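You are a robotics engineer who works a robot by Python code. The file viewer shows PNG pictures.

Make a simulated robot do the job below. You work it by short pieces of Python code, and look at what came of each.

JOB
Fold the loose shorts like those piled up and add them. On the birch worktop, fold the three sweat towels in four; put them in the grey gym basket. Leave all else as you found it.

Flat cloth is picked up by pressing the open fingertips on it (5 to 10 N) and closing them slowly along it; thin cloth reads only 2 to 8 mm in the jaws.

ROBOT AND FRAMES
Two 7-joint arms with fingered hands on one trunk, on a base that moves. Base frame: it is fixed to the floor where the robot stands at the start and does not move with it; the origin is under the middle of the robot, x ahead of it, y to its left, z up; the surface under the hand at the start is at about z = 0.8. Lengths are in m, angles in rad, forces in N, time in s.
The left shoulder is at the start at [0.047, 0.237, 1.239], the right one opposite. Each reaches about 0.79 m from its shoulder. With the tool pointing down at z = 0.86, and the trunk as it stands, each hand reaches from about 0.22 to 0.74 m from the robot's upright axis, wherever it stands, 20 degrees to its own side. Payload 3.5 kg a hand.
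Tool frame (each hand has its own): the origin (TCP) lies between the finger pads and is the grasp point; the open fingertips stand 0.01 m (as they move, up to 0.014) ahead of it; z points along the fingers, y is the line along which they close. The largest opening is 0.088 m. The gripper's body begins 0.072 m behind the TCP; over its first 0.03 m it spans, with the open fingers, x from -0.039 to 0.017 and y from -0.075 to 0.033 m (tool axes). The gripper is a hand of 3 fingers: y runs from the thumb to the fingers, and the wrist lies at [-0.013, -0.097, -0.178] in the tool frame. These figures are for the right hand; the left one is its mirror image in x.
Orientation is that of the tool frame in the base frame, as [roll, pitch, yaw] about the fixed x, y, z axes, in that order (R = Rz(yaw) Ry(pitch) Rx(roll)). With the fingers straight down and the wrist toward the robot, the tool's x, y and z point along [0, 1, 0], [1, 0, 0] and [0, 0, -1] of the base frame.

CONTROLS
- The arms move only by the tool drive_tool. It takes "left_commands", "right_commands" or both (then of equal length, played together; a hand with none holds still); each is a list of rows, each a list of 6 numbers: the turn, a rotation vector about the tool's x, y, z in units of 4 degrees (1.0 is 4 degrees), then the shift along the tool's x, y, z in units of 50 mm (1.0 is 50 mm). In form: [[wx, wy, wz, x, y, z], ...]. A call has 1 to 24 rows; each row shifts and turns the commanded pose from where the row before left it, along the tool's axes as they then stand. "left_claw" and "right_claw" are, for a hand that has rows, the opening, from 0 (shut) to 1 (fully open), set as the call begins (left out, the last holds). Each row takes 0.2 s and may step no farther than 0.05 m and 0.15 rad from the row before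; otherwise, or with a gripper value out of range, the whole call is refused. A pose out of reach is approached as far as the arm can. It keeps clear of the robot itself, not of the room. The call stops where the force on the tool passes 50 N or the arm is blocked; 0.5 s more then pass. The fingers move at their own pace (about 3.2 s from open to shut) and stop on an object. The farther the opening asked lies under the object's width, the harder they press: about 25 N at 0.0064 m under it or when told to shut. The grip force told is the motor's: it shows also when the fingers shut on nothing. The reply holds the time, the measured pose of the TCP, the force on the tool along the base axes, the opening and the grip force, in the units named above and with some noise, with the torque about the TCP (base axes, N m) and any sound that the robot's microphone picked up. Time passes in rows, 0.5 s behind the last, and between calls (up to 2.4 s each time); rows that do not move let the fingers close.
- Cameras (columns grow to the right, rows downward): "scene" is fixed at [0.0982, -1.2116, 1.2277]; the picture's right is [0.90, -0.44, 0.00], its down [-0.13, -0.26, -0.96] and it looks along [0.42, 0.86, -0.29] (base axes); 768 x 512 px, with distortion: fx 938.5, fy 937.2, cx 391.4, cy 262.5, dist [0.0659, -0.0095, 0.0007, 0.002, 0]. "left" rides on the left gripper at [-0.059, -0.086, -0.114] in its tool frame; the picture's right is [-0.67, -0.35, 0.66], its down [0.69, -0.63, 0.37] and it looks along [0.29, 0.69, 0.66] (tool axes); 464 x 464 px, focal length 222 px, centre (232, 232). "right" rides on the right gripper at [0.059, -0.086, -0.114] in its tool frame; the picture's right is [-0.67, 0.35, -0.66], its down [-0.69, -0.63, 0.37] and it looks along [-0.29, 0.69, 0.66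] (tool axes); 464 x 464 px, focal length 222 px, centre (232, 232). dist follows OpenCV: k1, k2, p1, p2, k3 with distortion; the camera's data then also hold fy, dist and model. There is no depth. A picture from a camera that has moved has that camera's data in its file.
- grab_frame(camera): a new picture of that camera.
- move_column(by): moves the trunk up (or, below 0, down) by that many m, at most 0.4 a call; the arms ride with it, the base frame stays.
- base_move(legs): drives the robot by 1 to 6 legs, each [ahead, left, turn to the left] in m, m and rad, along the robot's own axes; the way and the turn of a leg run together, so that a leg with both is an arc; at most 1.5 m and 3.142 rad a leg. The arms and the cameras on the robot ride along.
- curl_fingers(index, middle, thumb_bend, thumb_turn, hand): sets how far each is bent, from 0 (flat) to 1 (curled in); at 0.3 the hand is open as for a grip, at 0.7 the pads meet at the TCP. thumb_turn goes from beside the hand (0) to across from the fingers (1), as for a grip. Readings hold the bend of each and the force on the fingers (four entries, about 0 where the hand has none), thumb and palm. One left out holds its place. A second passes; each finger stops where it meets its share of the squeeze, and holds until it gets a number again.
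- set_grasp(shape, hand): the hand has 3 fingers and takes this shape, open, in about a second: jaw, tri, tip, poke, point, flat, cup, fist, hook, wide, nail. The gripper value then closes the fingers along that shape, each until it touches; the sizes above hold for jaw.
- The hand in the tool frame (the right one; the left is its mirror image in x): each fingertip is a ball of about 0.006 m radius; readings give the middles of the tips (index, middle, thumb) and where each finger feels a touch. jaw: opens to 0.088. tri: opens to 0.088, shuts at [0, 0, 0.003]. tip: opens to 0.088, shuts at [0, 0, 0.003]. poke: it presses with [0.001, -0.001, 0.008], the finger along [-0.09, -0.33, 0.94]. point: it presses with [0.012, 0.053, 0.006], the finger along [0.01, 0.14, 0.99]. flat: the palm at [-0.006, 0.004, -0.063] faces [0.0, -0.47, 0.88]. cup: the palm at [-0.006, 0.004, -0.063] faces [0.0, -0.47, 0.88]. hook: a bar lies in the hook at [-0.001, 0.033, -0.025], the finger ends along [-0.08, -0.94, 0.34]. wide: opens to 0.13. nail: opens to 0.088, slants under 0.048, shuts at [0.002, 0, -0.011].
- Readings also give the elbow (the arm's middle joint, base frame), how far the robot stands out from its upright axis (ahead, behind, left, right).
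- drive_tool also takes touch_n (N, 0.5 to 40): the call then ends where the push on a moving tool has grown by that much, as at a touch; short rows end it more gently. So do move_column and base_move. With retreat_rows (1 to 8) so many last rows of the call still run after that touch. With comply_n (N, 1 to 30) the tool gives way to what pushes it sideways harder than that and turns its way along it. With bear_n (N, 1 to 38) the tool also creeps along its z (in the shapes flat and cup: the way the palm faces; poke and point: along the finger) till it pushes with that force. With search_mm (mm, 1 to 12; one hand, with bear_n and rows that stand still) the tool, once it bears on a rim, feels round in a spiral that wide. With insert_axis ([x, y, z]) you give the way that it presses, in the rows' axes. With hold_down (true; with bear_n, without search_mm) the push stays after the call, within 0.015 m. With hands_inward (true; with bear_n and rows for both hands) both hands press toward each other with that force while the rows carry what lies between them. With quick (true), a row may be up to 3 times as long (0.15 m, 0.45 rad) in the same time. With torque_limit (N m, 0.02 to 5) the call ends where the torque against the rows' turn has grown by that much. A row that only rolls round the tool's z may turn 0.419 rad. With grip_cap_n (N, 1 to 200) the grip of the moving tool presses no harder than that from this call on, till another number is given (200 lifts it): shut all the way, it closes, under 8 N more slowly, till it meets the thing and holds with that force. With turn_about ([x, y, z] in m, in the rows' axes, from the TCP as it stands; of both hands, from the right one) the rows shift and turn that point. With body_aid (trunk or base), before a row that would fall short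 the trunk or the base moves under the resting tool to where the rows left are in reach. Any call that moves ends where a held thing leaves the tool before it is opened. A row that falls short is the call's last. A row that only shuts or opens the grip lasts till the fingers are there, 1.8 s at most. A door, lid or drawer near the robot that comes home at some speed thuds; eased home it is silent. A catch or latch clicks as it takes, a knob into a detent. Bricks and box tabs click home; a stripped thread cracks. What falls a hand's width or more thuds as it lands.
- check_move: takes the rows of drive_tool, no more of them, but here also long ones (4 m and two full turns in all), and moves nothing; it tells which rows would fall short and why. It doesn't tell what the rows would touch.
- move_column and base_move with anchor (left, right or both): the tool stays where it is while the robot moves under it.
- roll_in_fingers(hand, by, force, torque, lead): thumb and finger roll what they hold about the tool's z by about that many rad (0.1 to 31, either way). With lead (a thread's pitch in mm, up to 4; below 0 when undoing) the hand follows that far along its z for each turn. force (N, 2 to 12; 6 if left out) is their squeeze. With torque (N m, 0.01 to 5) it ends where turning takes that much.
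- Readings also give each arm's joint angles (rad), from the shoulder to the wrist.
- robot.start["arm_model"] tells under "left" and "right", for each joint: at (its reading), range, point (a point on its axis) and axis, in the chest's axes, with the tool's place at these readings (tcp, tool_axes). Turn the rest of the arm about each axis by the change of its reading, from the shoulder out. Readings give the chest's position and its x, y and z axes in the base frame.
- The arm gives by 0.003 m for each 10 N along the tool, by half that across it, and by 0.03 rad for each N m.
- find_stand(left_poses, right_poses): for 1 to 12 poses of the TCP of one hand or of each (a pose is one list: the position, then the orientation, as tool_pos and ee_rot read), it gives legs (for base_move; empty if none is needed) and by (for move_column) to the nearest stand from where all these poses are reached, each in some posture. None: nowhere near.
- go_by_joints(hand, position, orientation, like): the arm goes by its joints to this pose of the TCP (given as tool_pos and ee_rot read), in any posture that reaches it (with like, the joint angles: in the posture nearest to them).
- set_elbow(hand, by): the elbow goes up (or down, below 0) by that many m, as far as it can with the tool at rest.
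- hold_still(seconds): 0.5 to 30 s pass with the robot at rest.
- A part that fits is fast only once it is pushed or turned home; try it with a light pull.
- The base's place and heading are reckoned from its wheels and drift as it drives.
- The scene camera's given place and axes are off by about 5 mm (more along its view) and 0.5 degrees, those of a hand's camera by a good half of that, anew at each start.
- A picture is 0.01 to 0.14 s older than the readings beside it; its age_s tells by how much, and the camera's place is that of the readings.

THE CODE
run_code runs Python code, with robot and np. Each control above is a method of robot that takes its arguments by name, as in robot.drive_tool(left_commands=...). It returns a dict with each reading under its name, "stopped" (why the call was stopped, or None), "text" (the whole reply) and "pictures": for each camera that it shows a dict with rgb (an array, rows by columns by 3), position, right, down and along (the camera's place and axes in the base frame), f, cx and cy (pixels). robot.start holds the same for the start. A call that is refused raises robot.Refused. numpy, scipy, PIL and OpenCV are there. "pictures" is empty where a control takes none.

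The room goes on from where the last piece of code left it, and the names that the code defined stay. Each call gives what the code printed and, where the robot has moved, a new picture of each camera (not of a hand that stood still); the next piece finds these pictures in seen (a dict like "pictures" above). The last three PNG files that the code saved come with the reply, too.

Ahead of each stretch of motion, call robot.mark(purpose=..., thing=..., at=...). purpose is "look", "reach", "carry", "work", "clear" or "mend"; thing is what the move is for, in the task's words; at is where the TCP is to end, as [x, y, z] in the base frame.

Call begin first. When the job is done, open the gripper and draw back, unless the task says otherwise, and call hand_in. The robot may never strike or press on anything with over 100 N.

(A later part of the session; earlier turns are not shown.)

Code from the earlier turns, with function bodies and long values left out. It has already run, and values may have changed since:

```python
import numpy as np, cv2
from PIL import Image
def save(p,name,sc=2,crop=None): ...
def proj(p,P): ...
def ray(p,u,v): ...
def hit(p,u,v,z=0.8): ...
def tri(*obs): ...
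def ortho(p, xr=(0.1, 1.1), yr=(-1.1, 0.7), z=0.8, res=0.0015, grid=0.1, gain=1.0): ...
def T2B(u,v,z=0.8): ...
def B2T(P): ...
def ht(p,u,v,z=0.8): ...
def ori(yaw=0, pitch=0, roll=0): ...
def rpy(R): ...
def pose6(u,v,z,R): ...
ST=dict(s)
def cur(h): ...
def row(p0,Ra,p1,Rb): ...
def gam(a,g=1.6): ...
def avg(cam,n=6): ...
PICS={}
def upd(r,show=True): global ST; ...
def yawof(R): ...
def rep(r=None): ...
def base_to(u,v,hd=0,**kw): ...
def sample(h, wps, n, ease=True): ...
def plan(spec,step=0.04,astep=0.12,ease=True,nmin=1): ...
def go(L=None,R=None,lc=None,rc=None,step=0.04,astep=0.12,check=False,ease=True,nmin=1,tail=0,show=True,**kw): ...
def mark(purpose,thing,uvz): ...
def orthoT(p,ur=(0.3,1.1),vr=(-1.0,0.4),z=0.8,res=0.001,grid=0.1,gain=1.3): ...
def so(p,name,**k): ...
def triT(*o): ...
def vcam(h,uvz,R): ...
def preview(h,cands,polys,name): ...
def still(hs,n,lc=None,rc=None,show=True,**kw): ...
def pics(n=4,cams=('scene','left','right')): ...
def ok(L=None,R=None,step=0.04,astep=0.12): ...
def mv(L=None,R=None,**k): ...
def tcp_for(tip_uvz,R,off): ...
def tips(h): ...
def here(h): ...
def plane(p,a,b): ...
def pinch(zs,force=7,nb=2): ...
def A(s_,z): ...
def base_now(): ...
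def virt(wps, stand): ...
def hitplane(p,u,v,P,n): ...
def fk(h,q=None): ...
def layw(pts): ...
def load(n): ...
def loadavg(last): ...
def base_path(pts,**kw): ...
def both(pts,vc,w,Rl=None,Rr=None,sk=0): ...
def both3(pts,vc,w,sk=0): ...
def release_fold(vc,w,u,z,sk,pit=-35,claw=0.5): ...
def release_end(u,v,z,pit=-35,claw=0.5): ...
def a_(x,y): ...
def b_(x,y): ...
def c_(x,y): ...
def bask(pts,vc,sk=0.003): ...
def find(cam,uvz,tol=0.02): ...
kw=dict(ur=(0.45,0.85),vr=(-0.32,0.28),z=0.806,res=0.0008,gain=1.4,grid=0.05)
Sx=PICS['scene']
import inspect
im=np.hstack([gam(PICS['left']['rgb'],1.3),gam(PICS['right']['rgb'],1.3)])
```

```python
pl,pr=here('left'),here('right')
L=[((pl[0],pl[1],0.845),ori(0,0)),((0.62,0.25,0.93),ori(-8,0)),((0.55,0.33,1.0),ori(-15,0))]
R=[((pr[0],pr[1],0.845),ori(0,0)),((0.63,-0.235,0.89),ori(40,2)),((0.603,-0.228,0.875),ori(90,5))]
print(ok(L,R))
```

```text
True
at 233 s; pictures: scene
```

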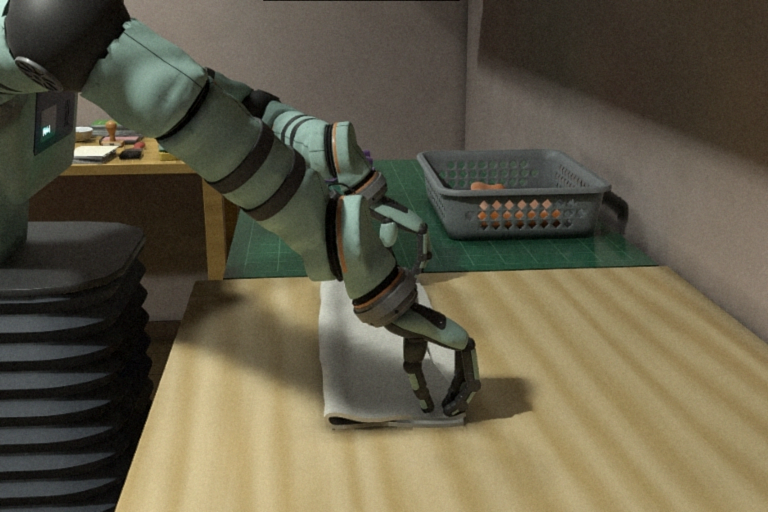

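```python
mark('reach','grey sweat towel',(0.603,-0.228,0.875))
mv(L=L,R=R,rc=0.5,lc=0.45,step=0.03)
pics(4)
save(PICS['scene'],'a.png',1.5)
so(PICS['right'],'b.png',ur=(0.42,0.8),vr=(-0.36,0.3),z=0.81,res=0.0007)
so(PICS['left'],'c.png',ur=(0.42,0.8),vr=(-0.36,0.3),z=0.81,res=0.0007)
print(tips('right'))
```

```text
l uvz [0.5509 0.3305 0.9992] yaw -15 zdir [-0.  0. -1.] F [-0.8 -0.6  0.1] open 0.0396 grip 0.0 elb [0.36 0.63 1.12]
r uvz [ 0.6036 -0.2286  0.8736] yaw 90 zdir [-0.    0.08 -1.  ] F [ 1.  -0.9  1.6] open 0.0439 grip 0.1 elb [ 0.33 -0.34  1.11]
[[ 0.599  -0.2007  0.8719]
 [ 0.6122 -0.2002  0.8724]
 [ 0.6033 -0.257   0.8688]]
at 237 s; pictures: scene, right, left, a.png, b.png, c.png
```

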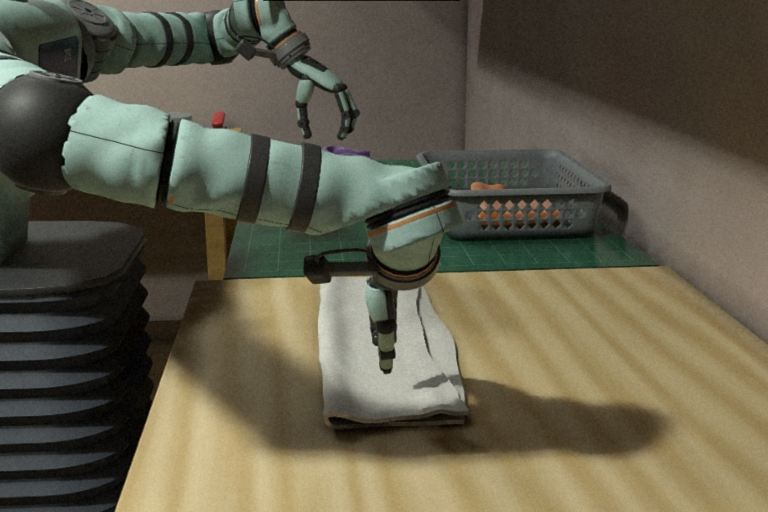

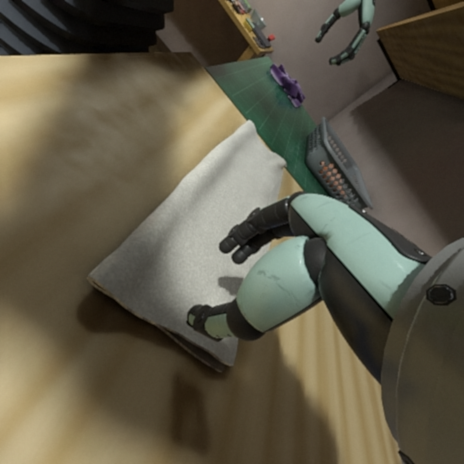

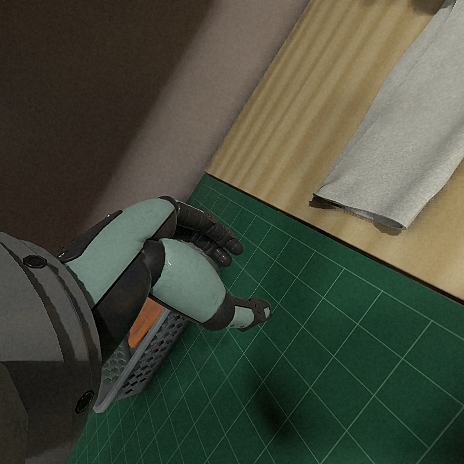

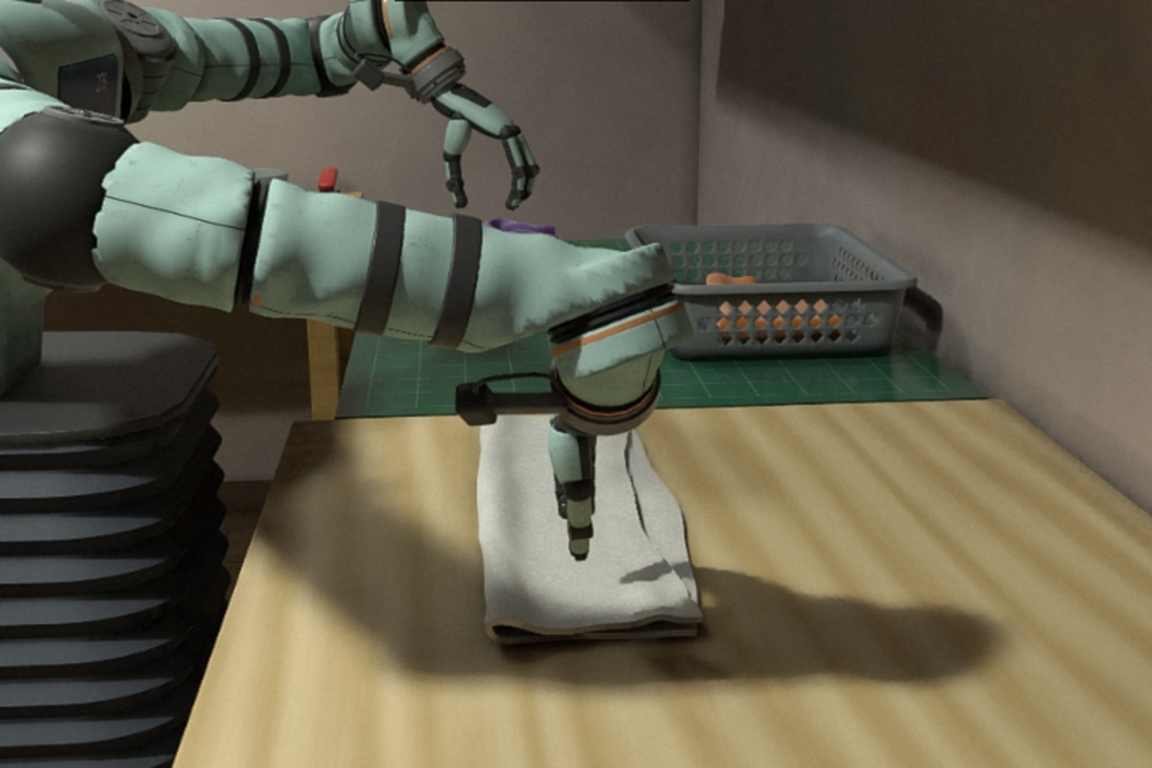

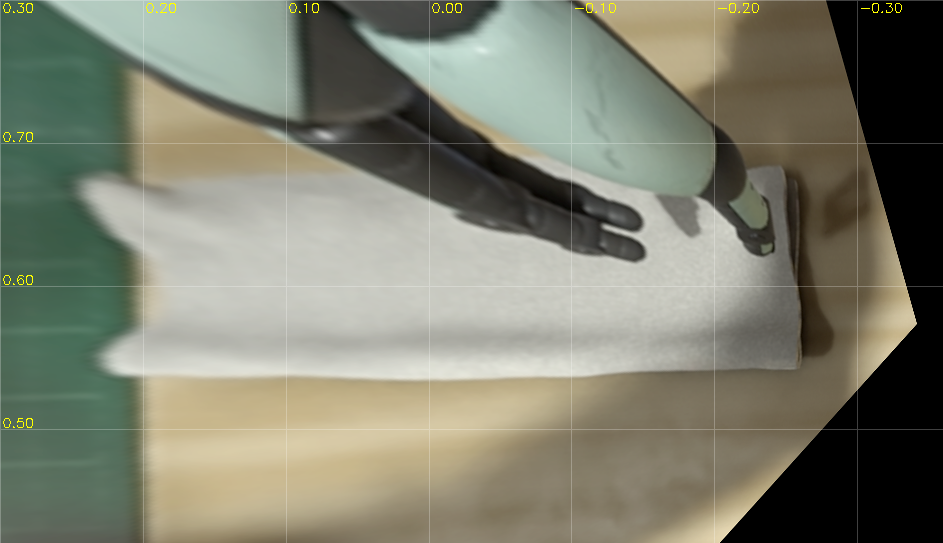

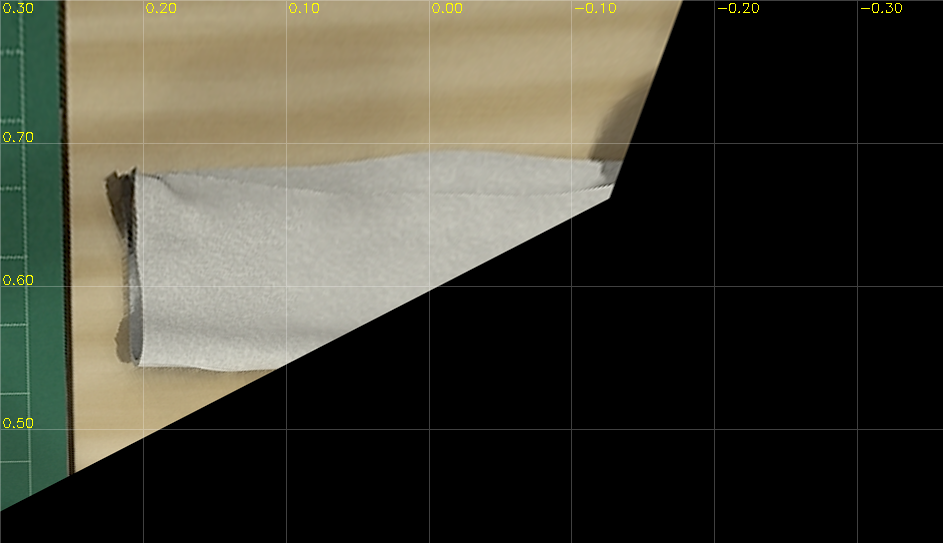

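```python
mark('reach','grey sweat towel',(0.611,-0.234,0.8145))
go(R=[((0.610,-0.234,0.835),ori(90,5))],step=0.02,show=False)
pinch({'right':(0.611,-0.234,0.8145)})
pics(3,('scene','right'))
save(PICS['scene'],'a.png',3,(280,260,540,460)); save(gam(PICS['right']['rgb'],1.3),'b.png',1.6)
```

```text
fz [2.7] [np.float64(0.8147)]
fz [4.7] [np.float64(0.8131)]
l uvz [0.5511 0.3314 0.9988] yaw -15 zdir [-0.  0. -1.] F [-1.1  0.1 -1. ] open 0.0396 grip 0.1 elb [0.36 0.63 1.12]
r uvz [ 0.6121 -0.2331  0.8138] yaw 90 zdir [ 0.    0.09 -1.  ] F [ 2.7 -0.3  7. ] open 0.0036 grip 24.9 elb [ 0.34 -0.32  1.05]
t 242.6
at 243 s; pictures: scene, right, a.png, b.png
```

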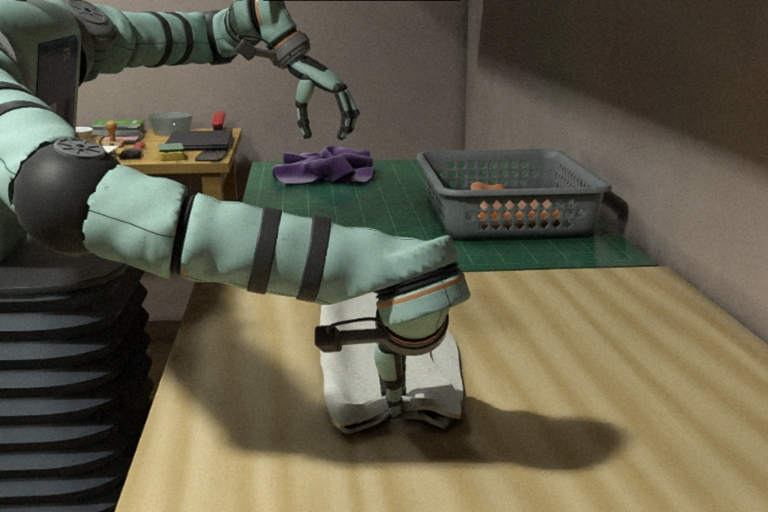

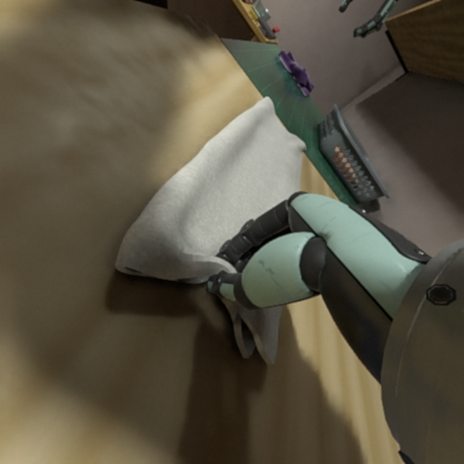

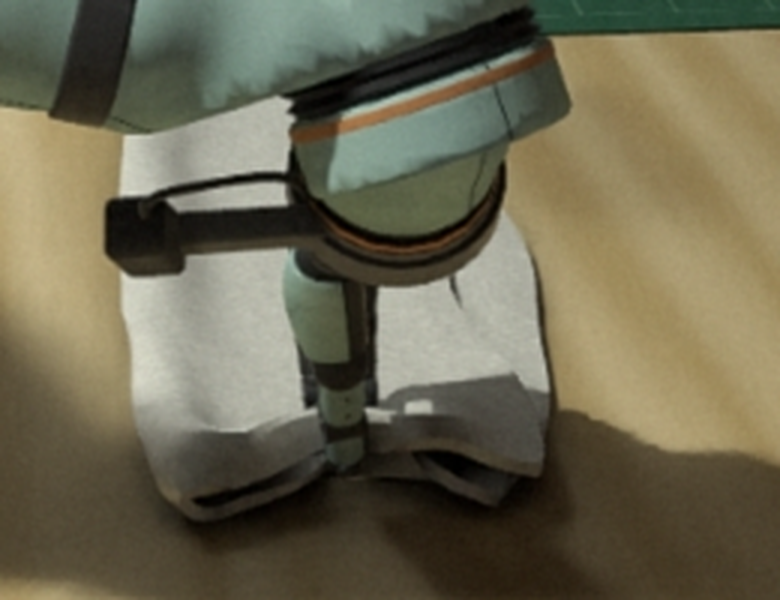

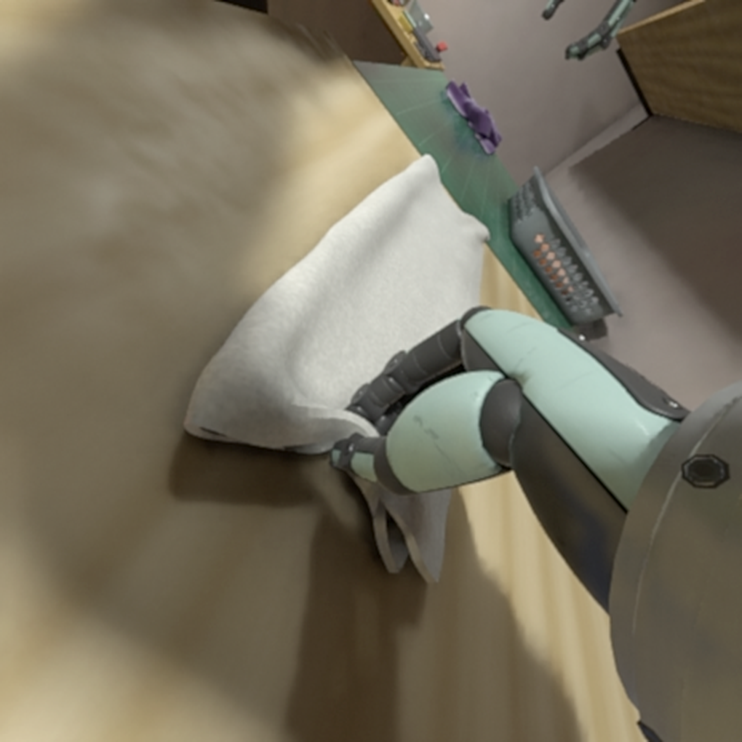

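```python
mark('work','grey sweat towel',(0.611,0.14,0.85))
u=0.611
mv(R=[((u,-0.21,0.865),ori(90,0)),((u,-0.135,0.94),ori(90,-8)),((u,-0.035,0.97),ori(90,-14)),((u,0.07,0.935),ori(90,-22))],step=0.025)
pics(3)
save(PICS['scene'],'a.png',1.5)
so(PICS['left'],'c.png',ur=(0.42,0.8),vr=(-0.2,0.3),z=0.805,res=0.0006)
```

```text
l uvz [0.5513 0.3319 0.9985] yaw -15 zdir [-0.  0. -1.] F [-0.3  0.9  1.6] open 0.0396 grip 0.1 elb [0.36 0.63 1.12]
r uvz [0.6109 0.0703 0.9317] yaw 90 zdir [-0.   -0.38 -0.93] F [ 0.7 -1.   1.9] open 0.0034 grip 24.9 elb [ 0.46 -0.19  1.13]
at 247 s; pictures: scene, right, a.png, c.png
```

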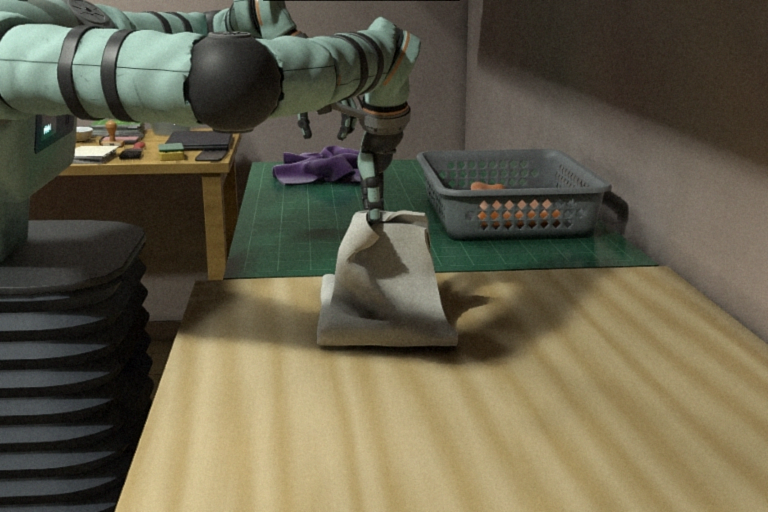

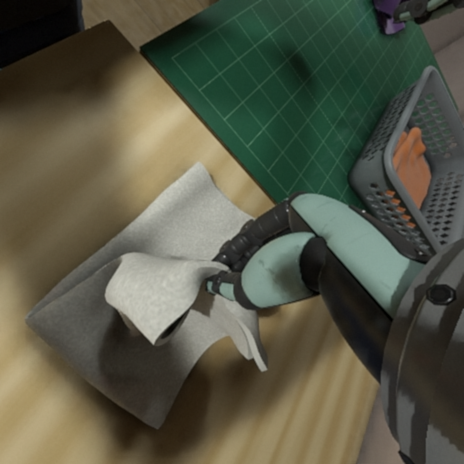

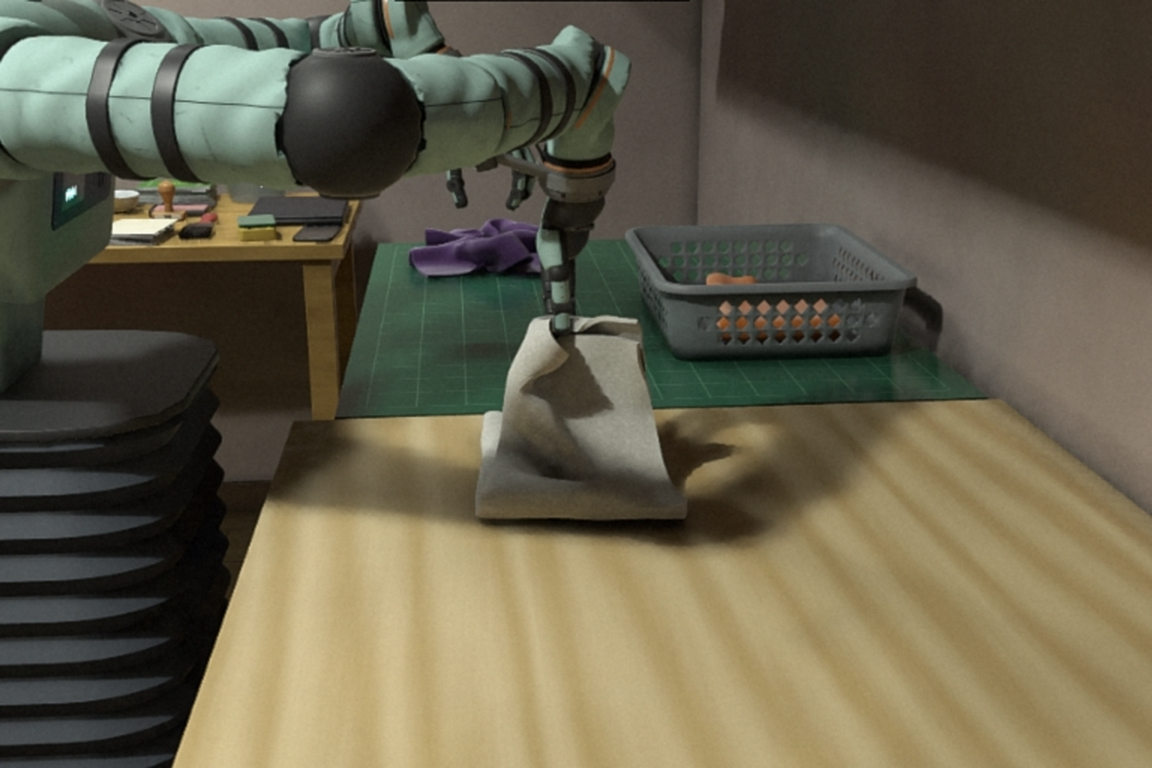

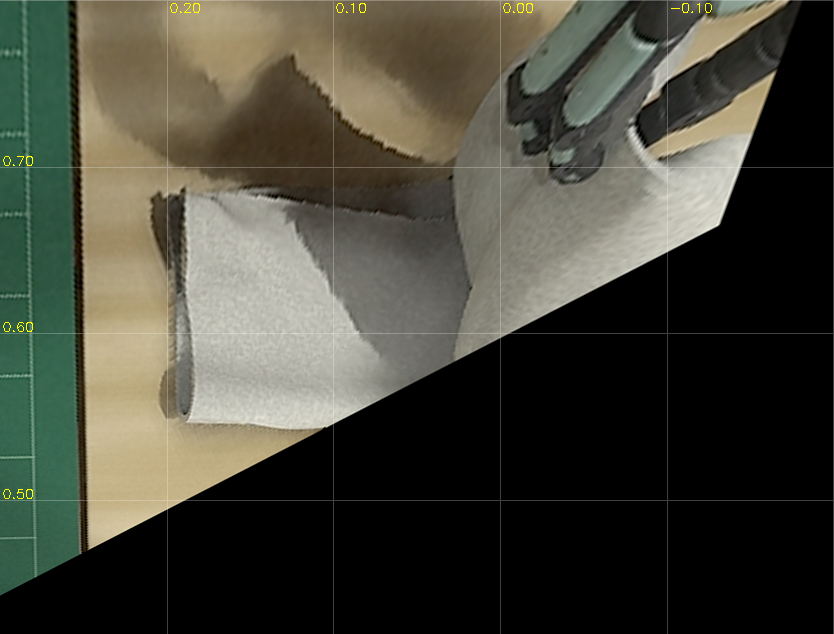

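```python
save(PICS['scene'],'a.png',4,(290,180,490,370)); save(gam(PICS['right']['rgb'],1.3),'b.png',3,(0,140,320,440)); save(gam(PICS['left']['rgb'],1.3),'c.png',3,(230,0,464,260))
```

```text
at 247 s; pictures: a.png, b.png, c.png
```

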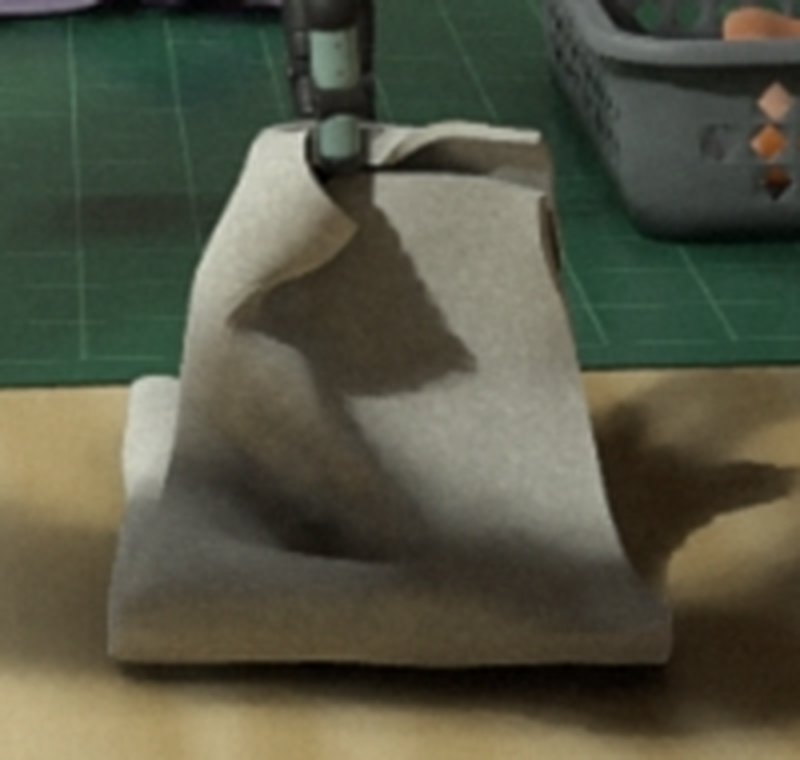

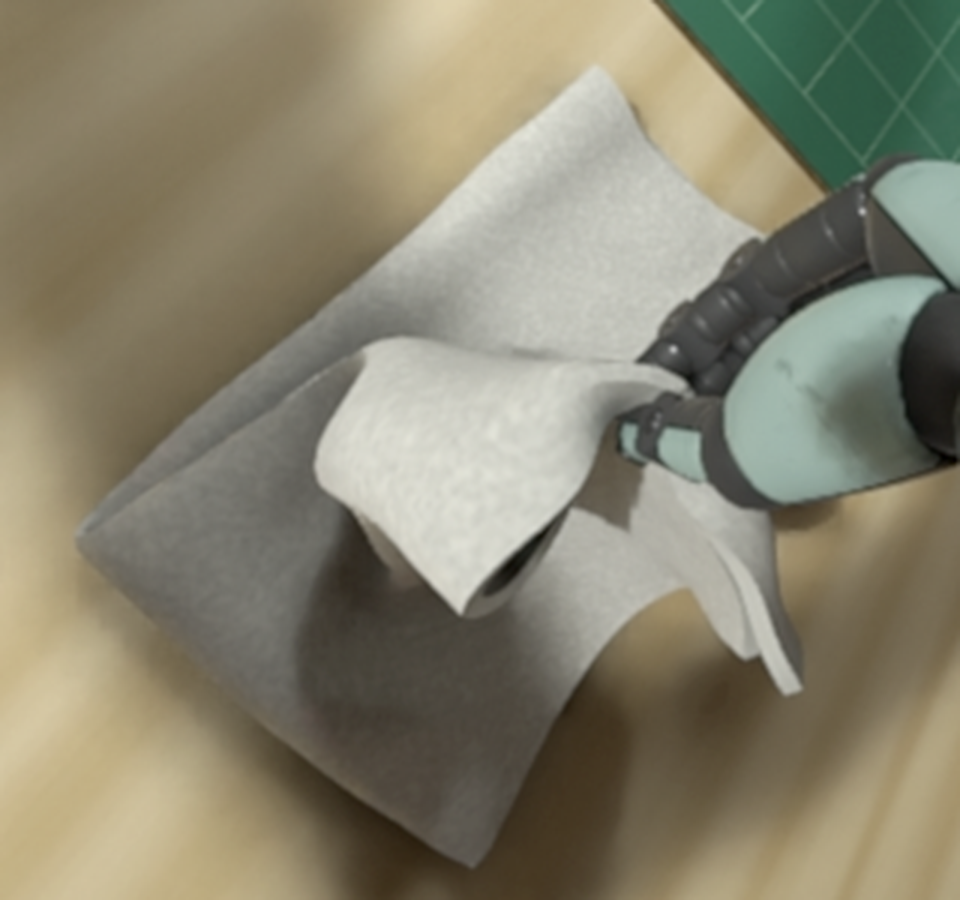

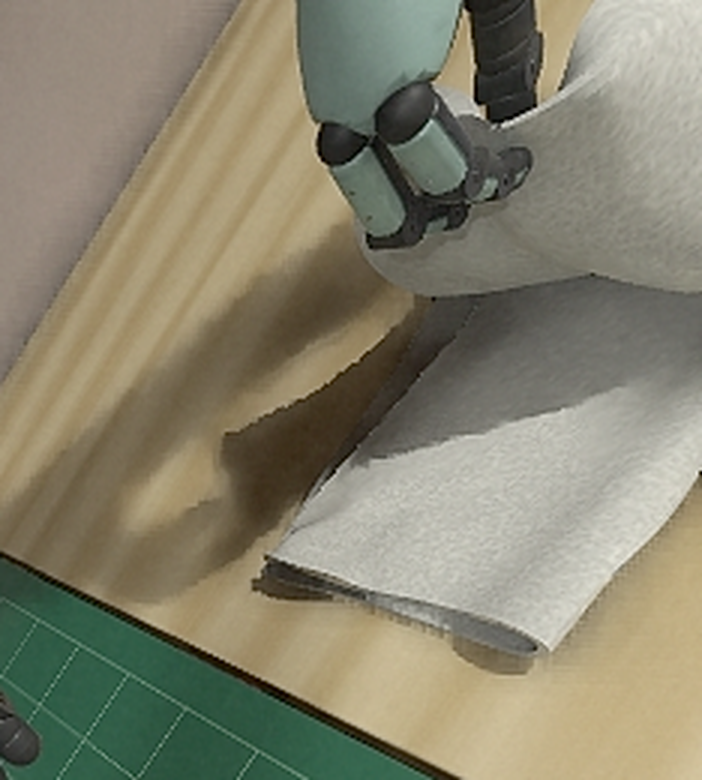

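```python
for pit in (-35,-42,-50,-58):
    print(pit, ok(L=[((0.54,0.44,1.0),ori(-15,0))],R=[((u,0.11,0.90),ori(90,(pit-22)/2)),((u,0.148,0.85),ori(90,pit))]))
```

```text
Traceback (most recent call last):
  File "code93", line 2, in <module>
    print(pit, ok(L=[((0.54,0.44,1.0),ori(-15,0))],R=[((u,0.11,0.90),ori(90,(pit-22)/2)),((u,0.148,0.85),ori(90,pit))]))
               ~~^^^^^^^^^^^^^^^^^^^^^^^^^^^^^^^^^^^^^^^^^^^^^^^^^^^^^^^^^^^^^^^^^^^^^^^^^^^^^^^^^^^^^^^^^^^^^^^^^^^^^^
  File "code19", line 6, in ok
    rows=plan(spec,step,astep)
  File "code6", line 52, in plan
    RR=Slerp(t,Rot.from_matrix(np.array(Rs)))(tt).as_matrix()
       ~~~~~^^^^^^^^^^^^^^^^^^^^^^^^^^^^^^^^^
ValueError: Expected number of rotations to be equal to number of timestamps given, got 3 rotations and 2 timestamps.
at 247 s; pictures: none, as the robot has not moved
```

```python
for pit in (-35,-42,-50,-58):
    print(pit, ok(L=[((0.545,0.39,1.0),ori(-15,0)),((0.54,0.44,1.0),ori(-15,0))],R=[((u,0.11,0.90),ori(90,(pit-22)/2)),((u,0.148,0.85),ori(90,pit))]))
```

```text
-35 True
-42 True
-50 True
-58 True
at 247 s; pictures: scene
```

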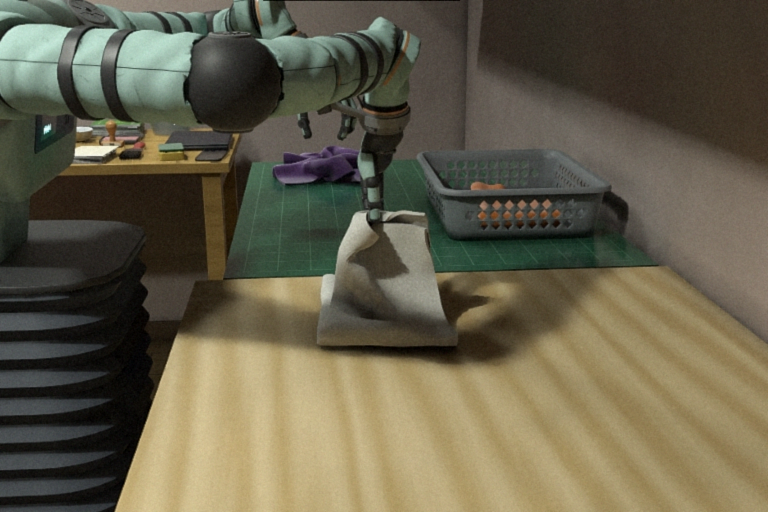

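```python
mark('work','grey sweat towel',(0.611,0.152,0.855))
mv(L=[((0.545,0.41,1.0),ori(-15,0)),((0.54,0.45,1.0),ori(-15,0))],R=[((u,0.115,0.90),ori(90,-42)),((u,0.152,0.857),ori(90,-62))],step=0.02,astep=0.09)
pics(3)
save(PICS['scene'],'a.png',4,(290,180,490,370)); save(gam(PICS['right']['rgb'],1.3),'b.png',2); save(gam(PICS['left']['rgb'],1.3),'c.png',3,(230,0,464,260))
```

```text
l uvz [0.5405 0.4482 1.0001] yaw -15 zdir [-0.01  0.   -1.  ] F [-0.5  0.5  2.5] open 0.0396 grip 0.1 elb [0.24 0.69 1.18]
r uvz [0.6105 0.1515 0.8563] yaw 90 zdir [-0.   -0.88 -0.47] F [ 1.1 -0.2  1.8] open 0.0034 grip 24.6 elb [0.46 0.03 1.11]
at 250 s; pictures: scene, right, left, a.png, b.png, c.png
```

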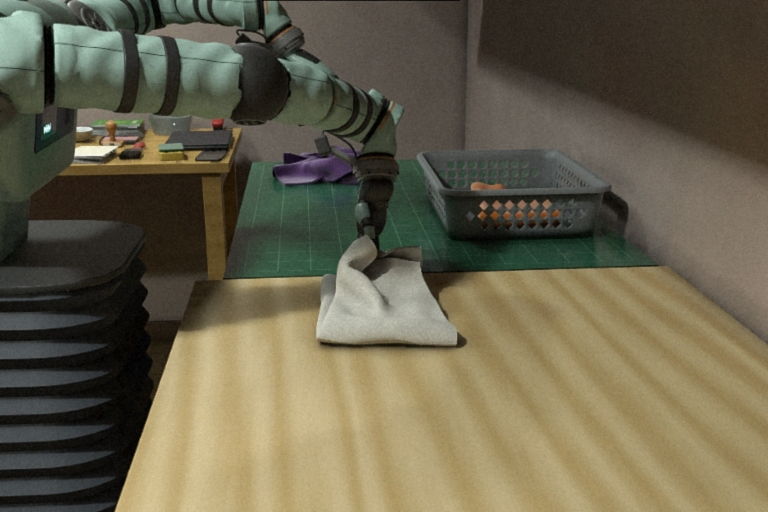

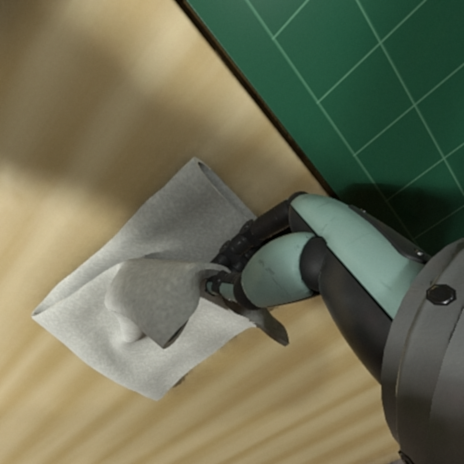

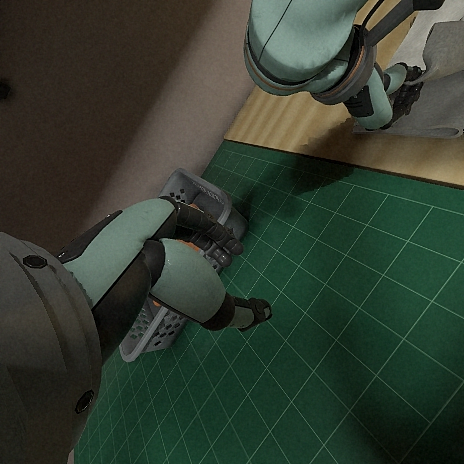

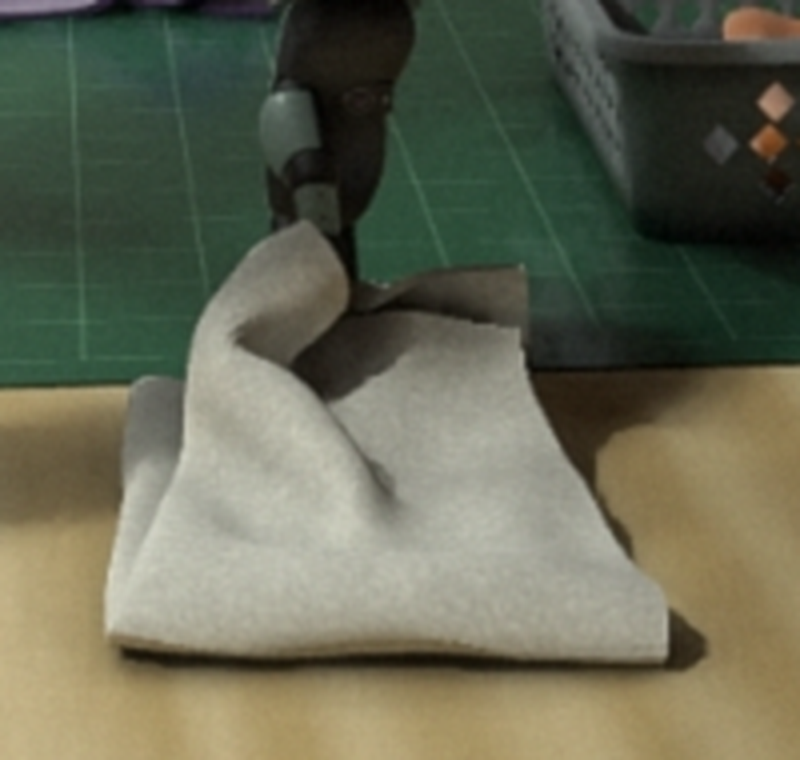

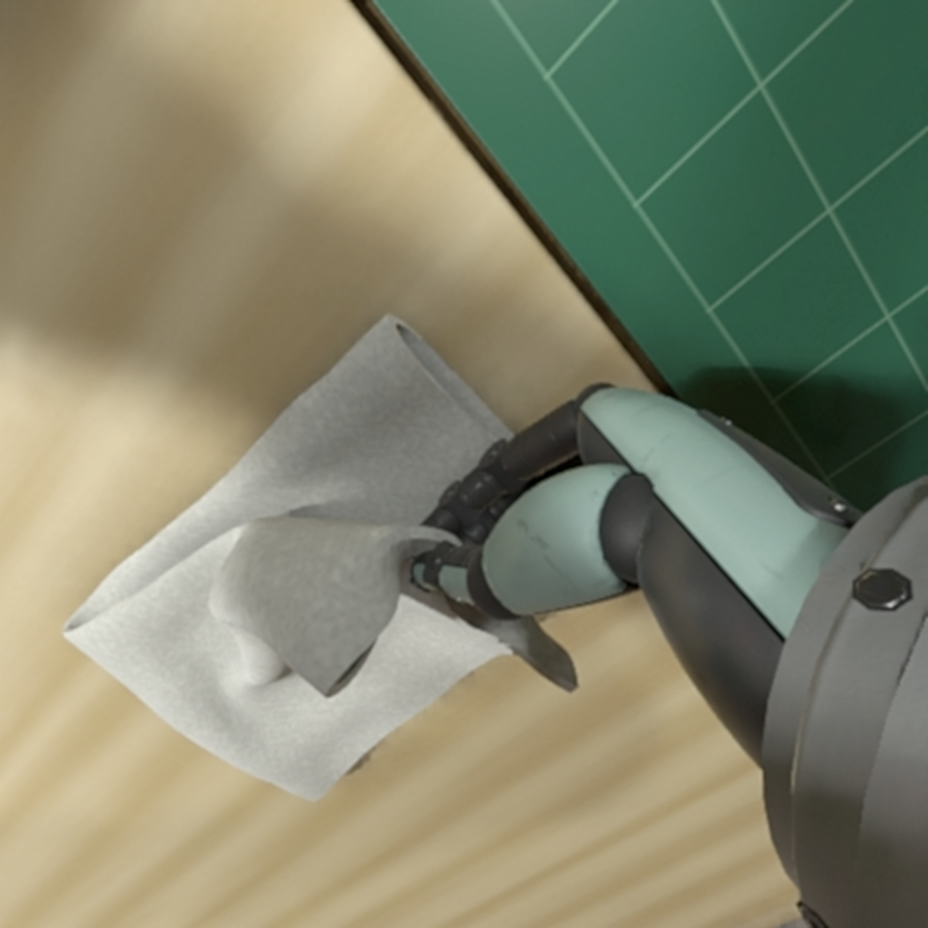

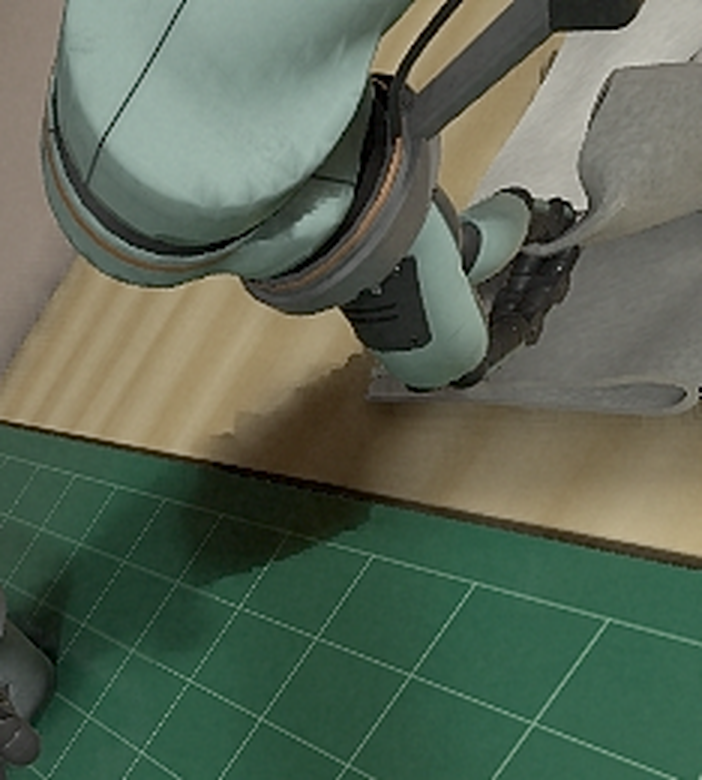

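```python
so(PICS['right'],'b.png',ur=(0.45,0.78),vr=(-0.15,0.28),z=0.81,res=0.0005,grid=0.05)
so(PICS['left'],'c.png',ur=(0.45,0.78),vr=(-0.15,0.28),z=0.805,res=0.0005,grid=0.05)
print(ht(PICS['scene'],318,342,0.81),ht(PICS['scene'],457,345,0.805))
print(tips('right'))
```

```text
[ 0.527 -0.044  0.81 ] [ 0.695 -0.059  0.805]
[[0.6063 0.1531 0.8487]
 [0.6178 0.1547 0.8472]
 [0.6113 0.1466 0.8598]]
at 250 s; pictures: b.png, c.png
```

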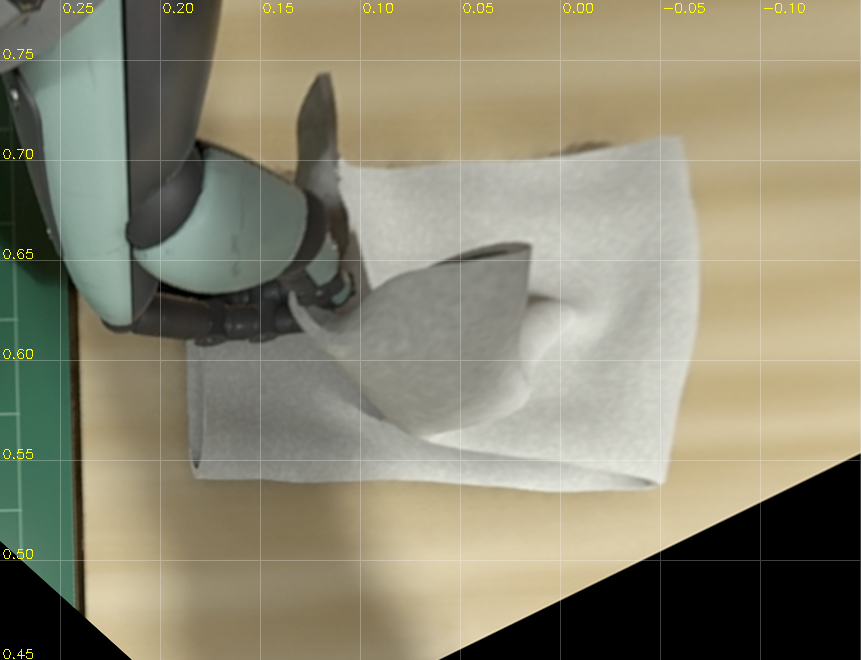

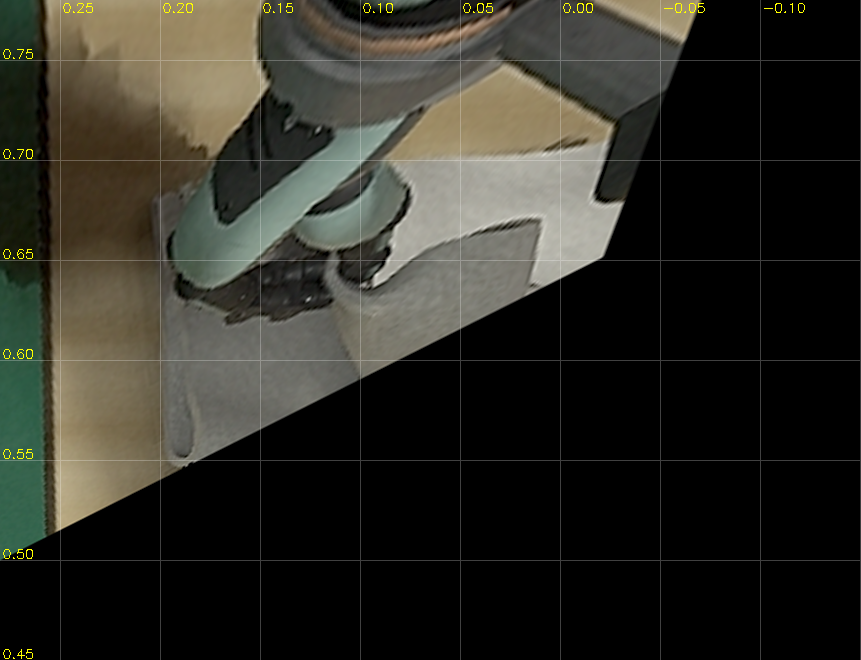

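```python
mark('work','grey sweat towel',(0.607,0.167,0.85))
mv(R=[((0.607,0.167,0.85),ori(90,-62))],step=0.01,show=False)
mark('clear','grey sweat towel',(0.60,0.21,0.94))
mv(R=[((0.607,0.169,0.851),ori(90,-62)),((0.606,0.18,0.856),ori(90,-60)),((0.604,0.21,0.875),ori(90,-50)),((0.60,0.20,0.95),ori(85,-25))],step=0.01,astep=0.06,rc=0.35)
pics(3)
save(PICS['scene'],'a.png',4,(290,180,490,370)); save(gam(PICS['right']['rgb'],1.3),'b.png',2); save(gam(PICS['left']['rgb'],1.3),'c.png',3,(230,0,464,260))
```

```text
l uvz [0.5405 0.4479 1.0002] yaw -15 zdir [-0. -0. -1.] F [-0.3  0.8  2.3] open 0.0396 grip 0.1 elb [0.24 0.69 1.18]
r uvz [0.5994 0.1995 0.9508] yaw 85 zdir [-0.04 -0.42 -0.91] F [-0.2 -2.  -0.2] open 0.0326 grip 0.0 elb [ 0.48 -0.08  1.16]
at 254 s; pictures: scene, right, a.png, b.png, c.png
```

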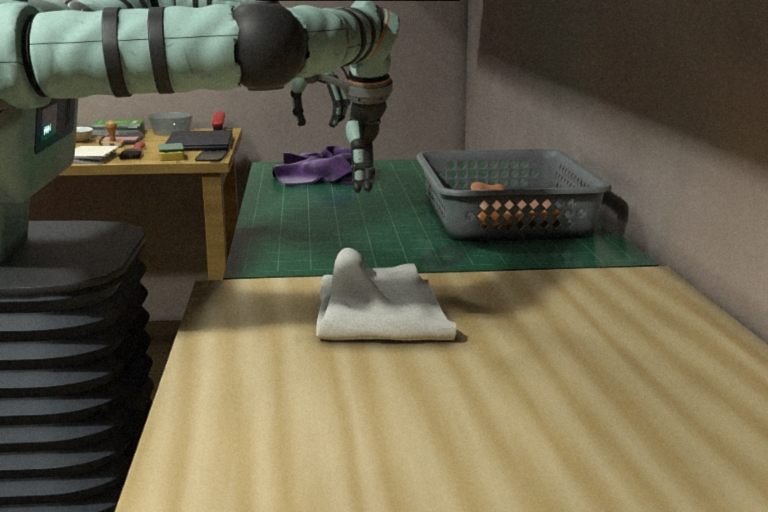

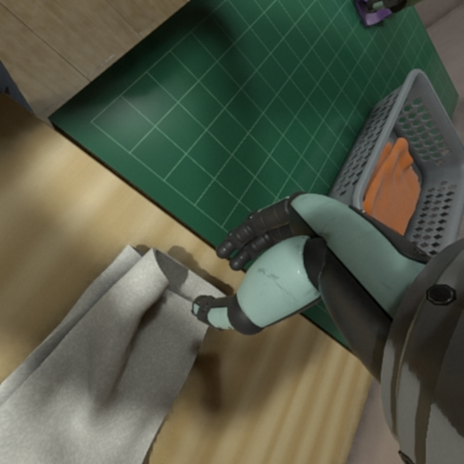

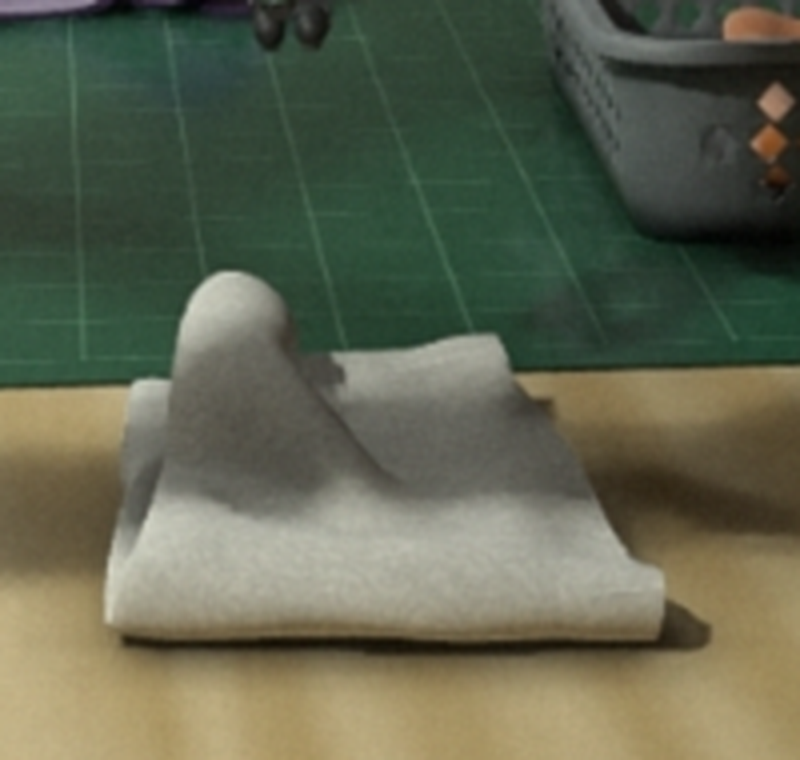

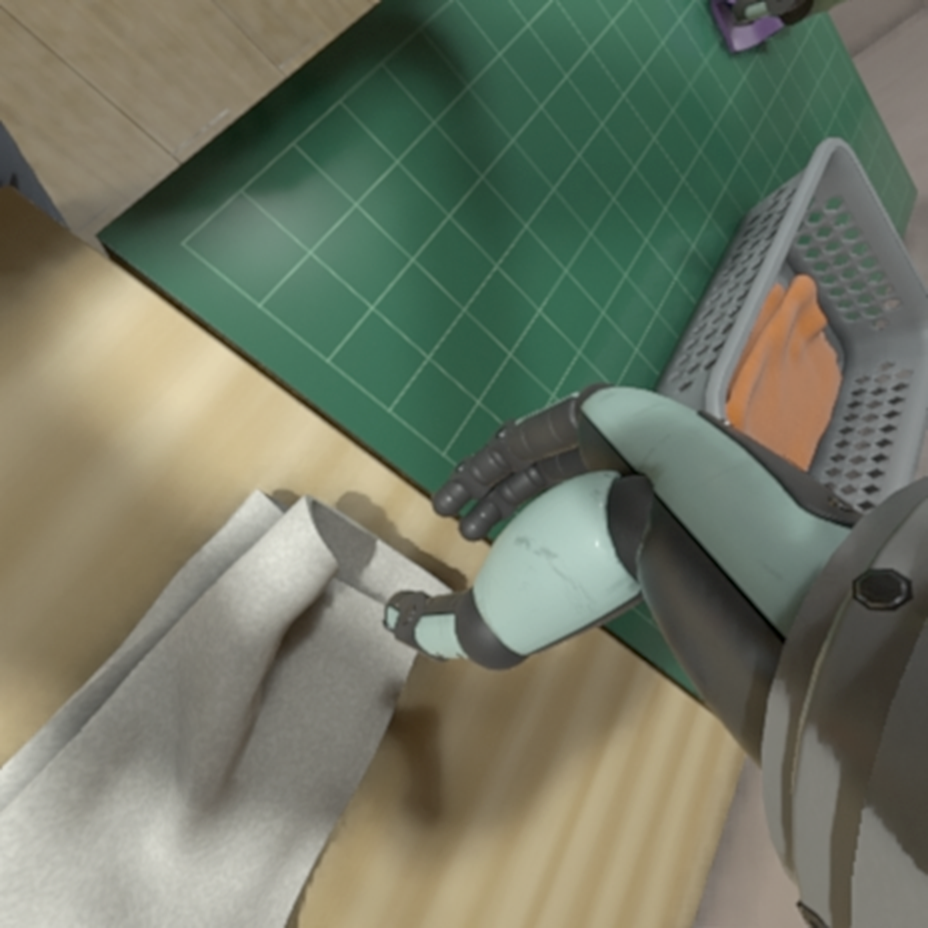

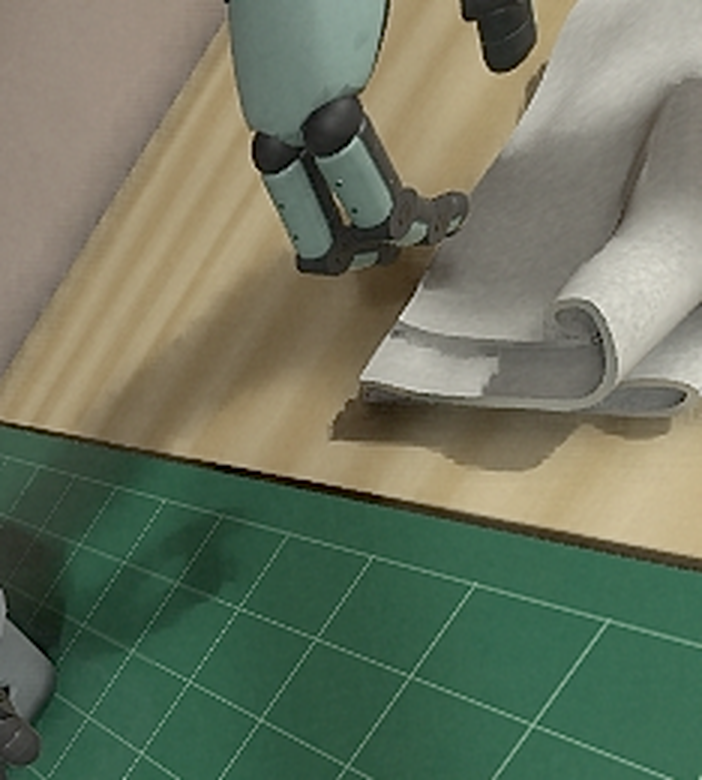

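```python
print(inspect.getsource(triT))
print(triT([(PICS['left'],421.7,100),(PICS['scene'],348,249)]) if True else 0)
so(PICS['right'],'b.png',ur=(0.45,0.78),vr=(-0.15,0.28),z=0.82,res=0.0005,grid=0.05)
so(PICS['left'],'c.png',ur=(0.45,0.78),vr=(-0.15,0.28),z=0.82,res=0.0005,grid=0.05)
```

```text
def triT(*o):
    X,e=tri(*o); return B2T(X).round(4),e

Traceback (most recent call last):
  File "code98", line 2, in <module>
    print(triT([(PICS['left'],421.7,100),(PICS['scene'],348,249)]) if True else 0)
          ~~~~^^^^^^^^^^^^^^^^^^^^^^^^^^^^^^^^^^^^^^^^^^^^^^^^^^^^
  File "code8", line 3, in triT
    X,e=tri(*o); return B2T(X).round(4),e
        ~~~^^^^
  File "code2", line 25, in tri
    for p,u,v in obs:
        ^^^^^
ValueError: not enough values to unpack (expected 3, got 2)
at 254 s; pictures: none, as the robot has not moved
```

```python
print(triT((PICS['left'],421.7,100),(PICS['scene'],348,249)))
print('far top corner',triT((PICS['left'],230+400/3,325/3),(PICS['scene'],290+497/4,180+337/4)))
print('far 3 corner',ht(PICS['left'],230+365/3,385/3,0.82),'near lower',ht(PICS['left'],230+695/3,400/3,0.81))
so(PICS['right'],'b.png',ur=(0.45,0.78),vr=(-0.15,0.28),z=0.82,res=0.0005,grid=0.05)
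so(PICS['left'],'c.png',ur=(0.45,0.78),vr=(-0.15,0.28),z=0.82,res=0.0005,grid=0.05)
```

```text
(array([0.5805, 0.192 , 0.8596]), [0.0027, 0.0027])
far top corner (array([0.6703, 0.1806, 0.834 ]), [0.0031, 0.0031])
far 3 corner [0.674 0.206 0.82 ] near lower [0.546 0.193 0.81 ]
at 254 s; pictures: b.png, c.png
```

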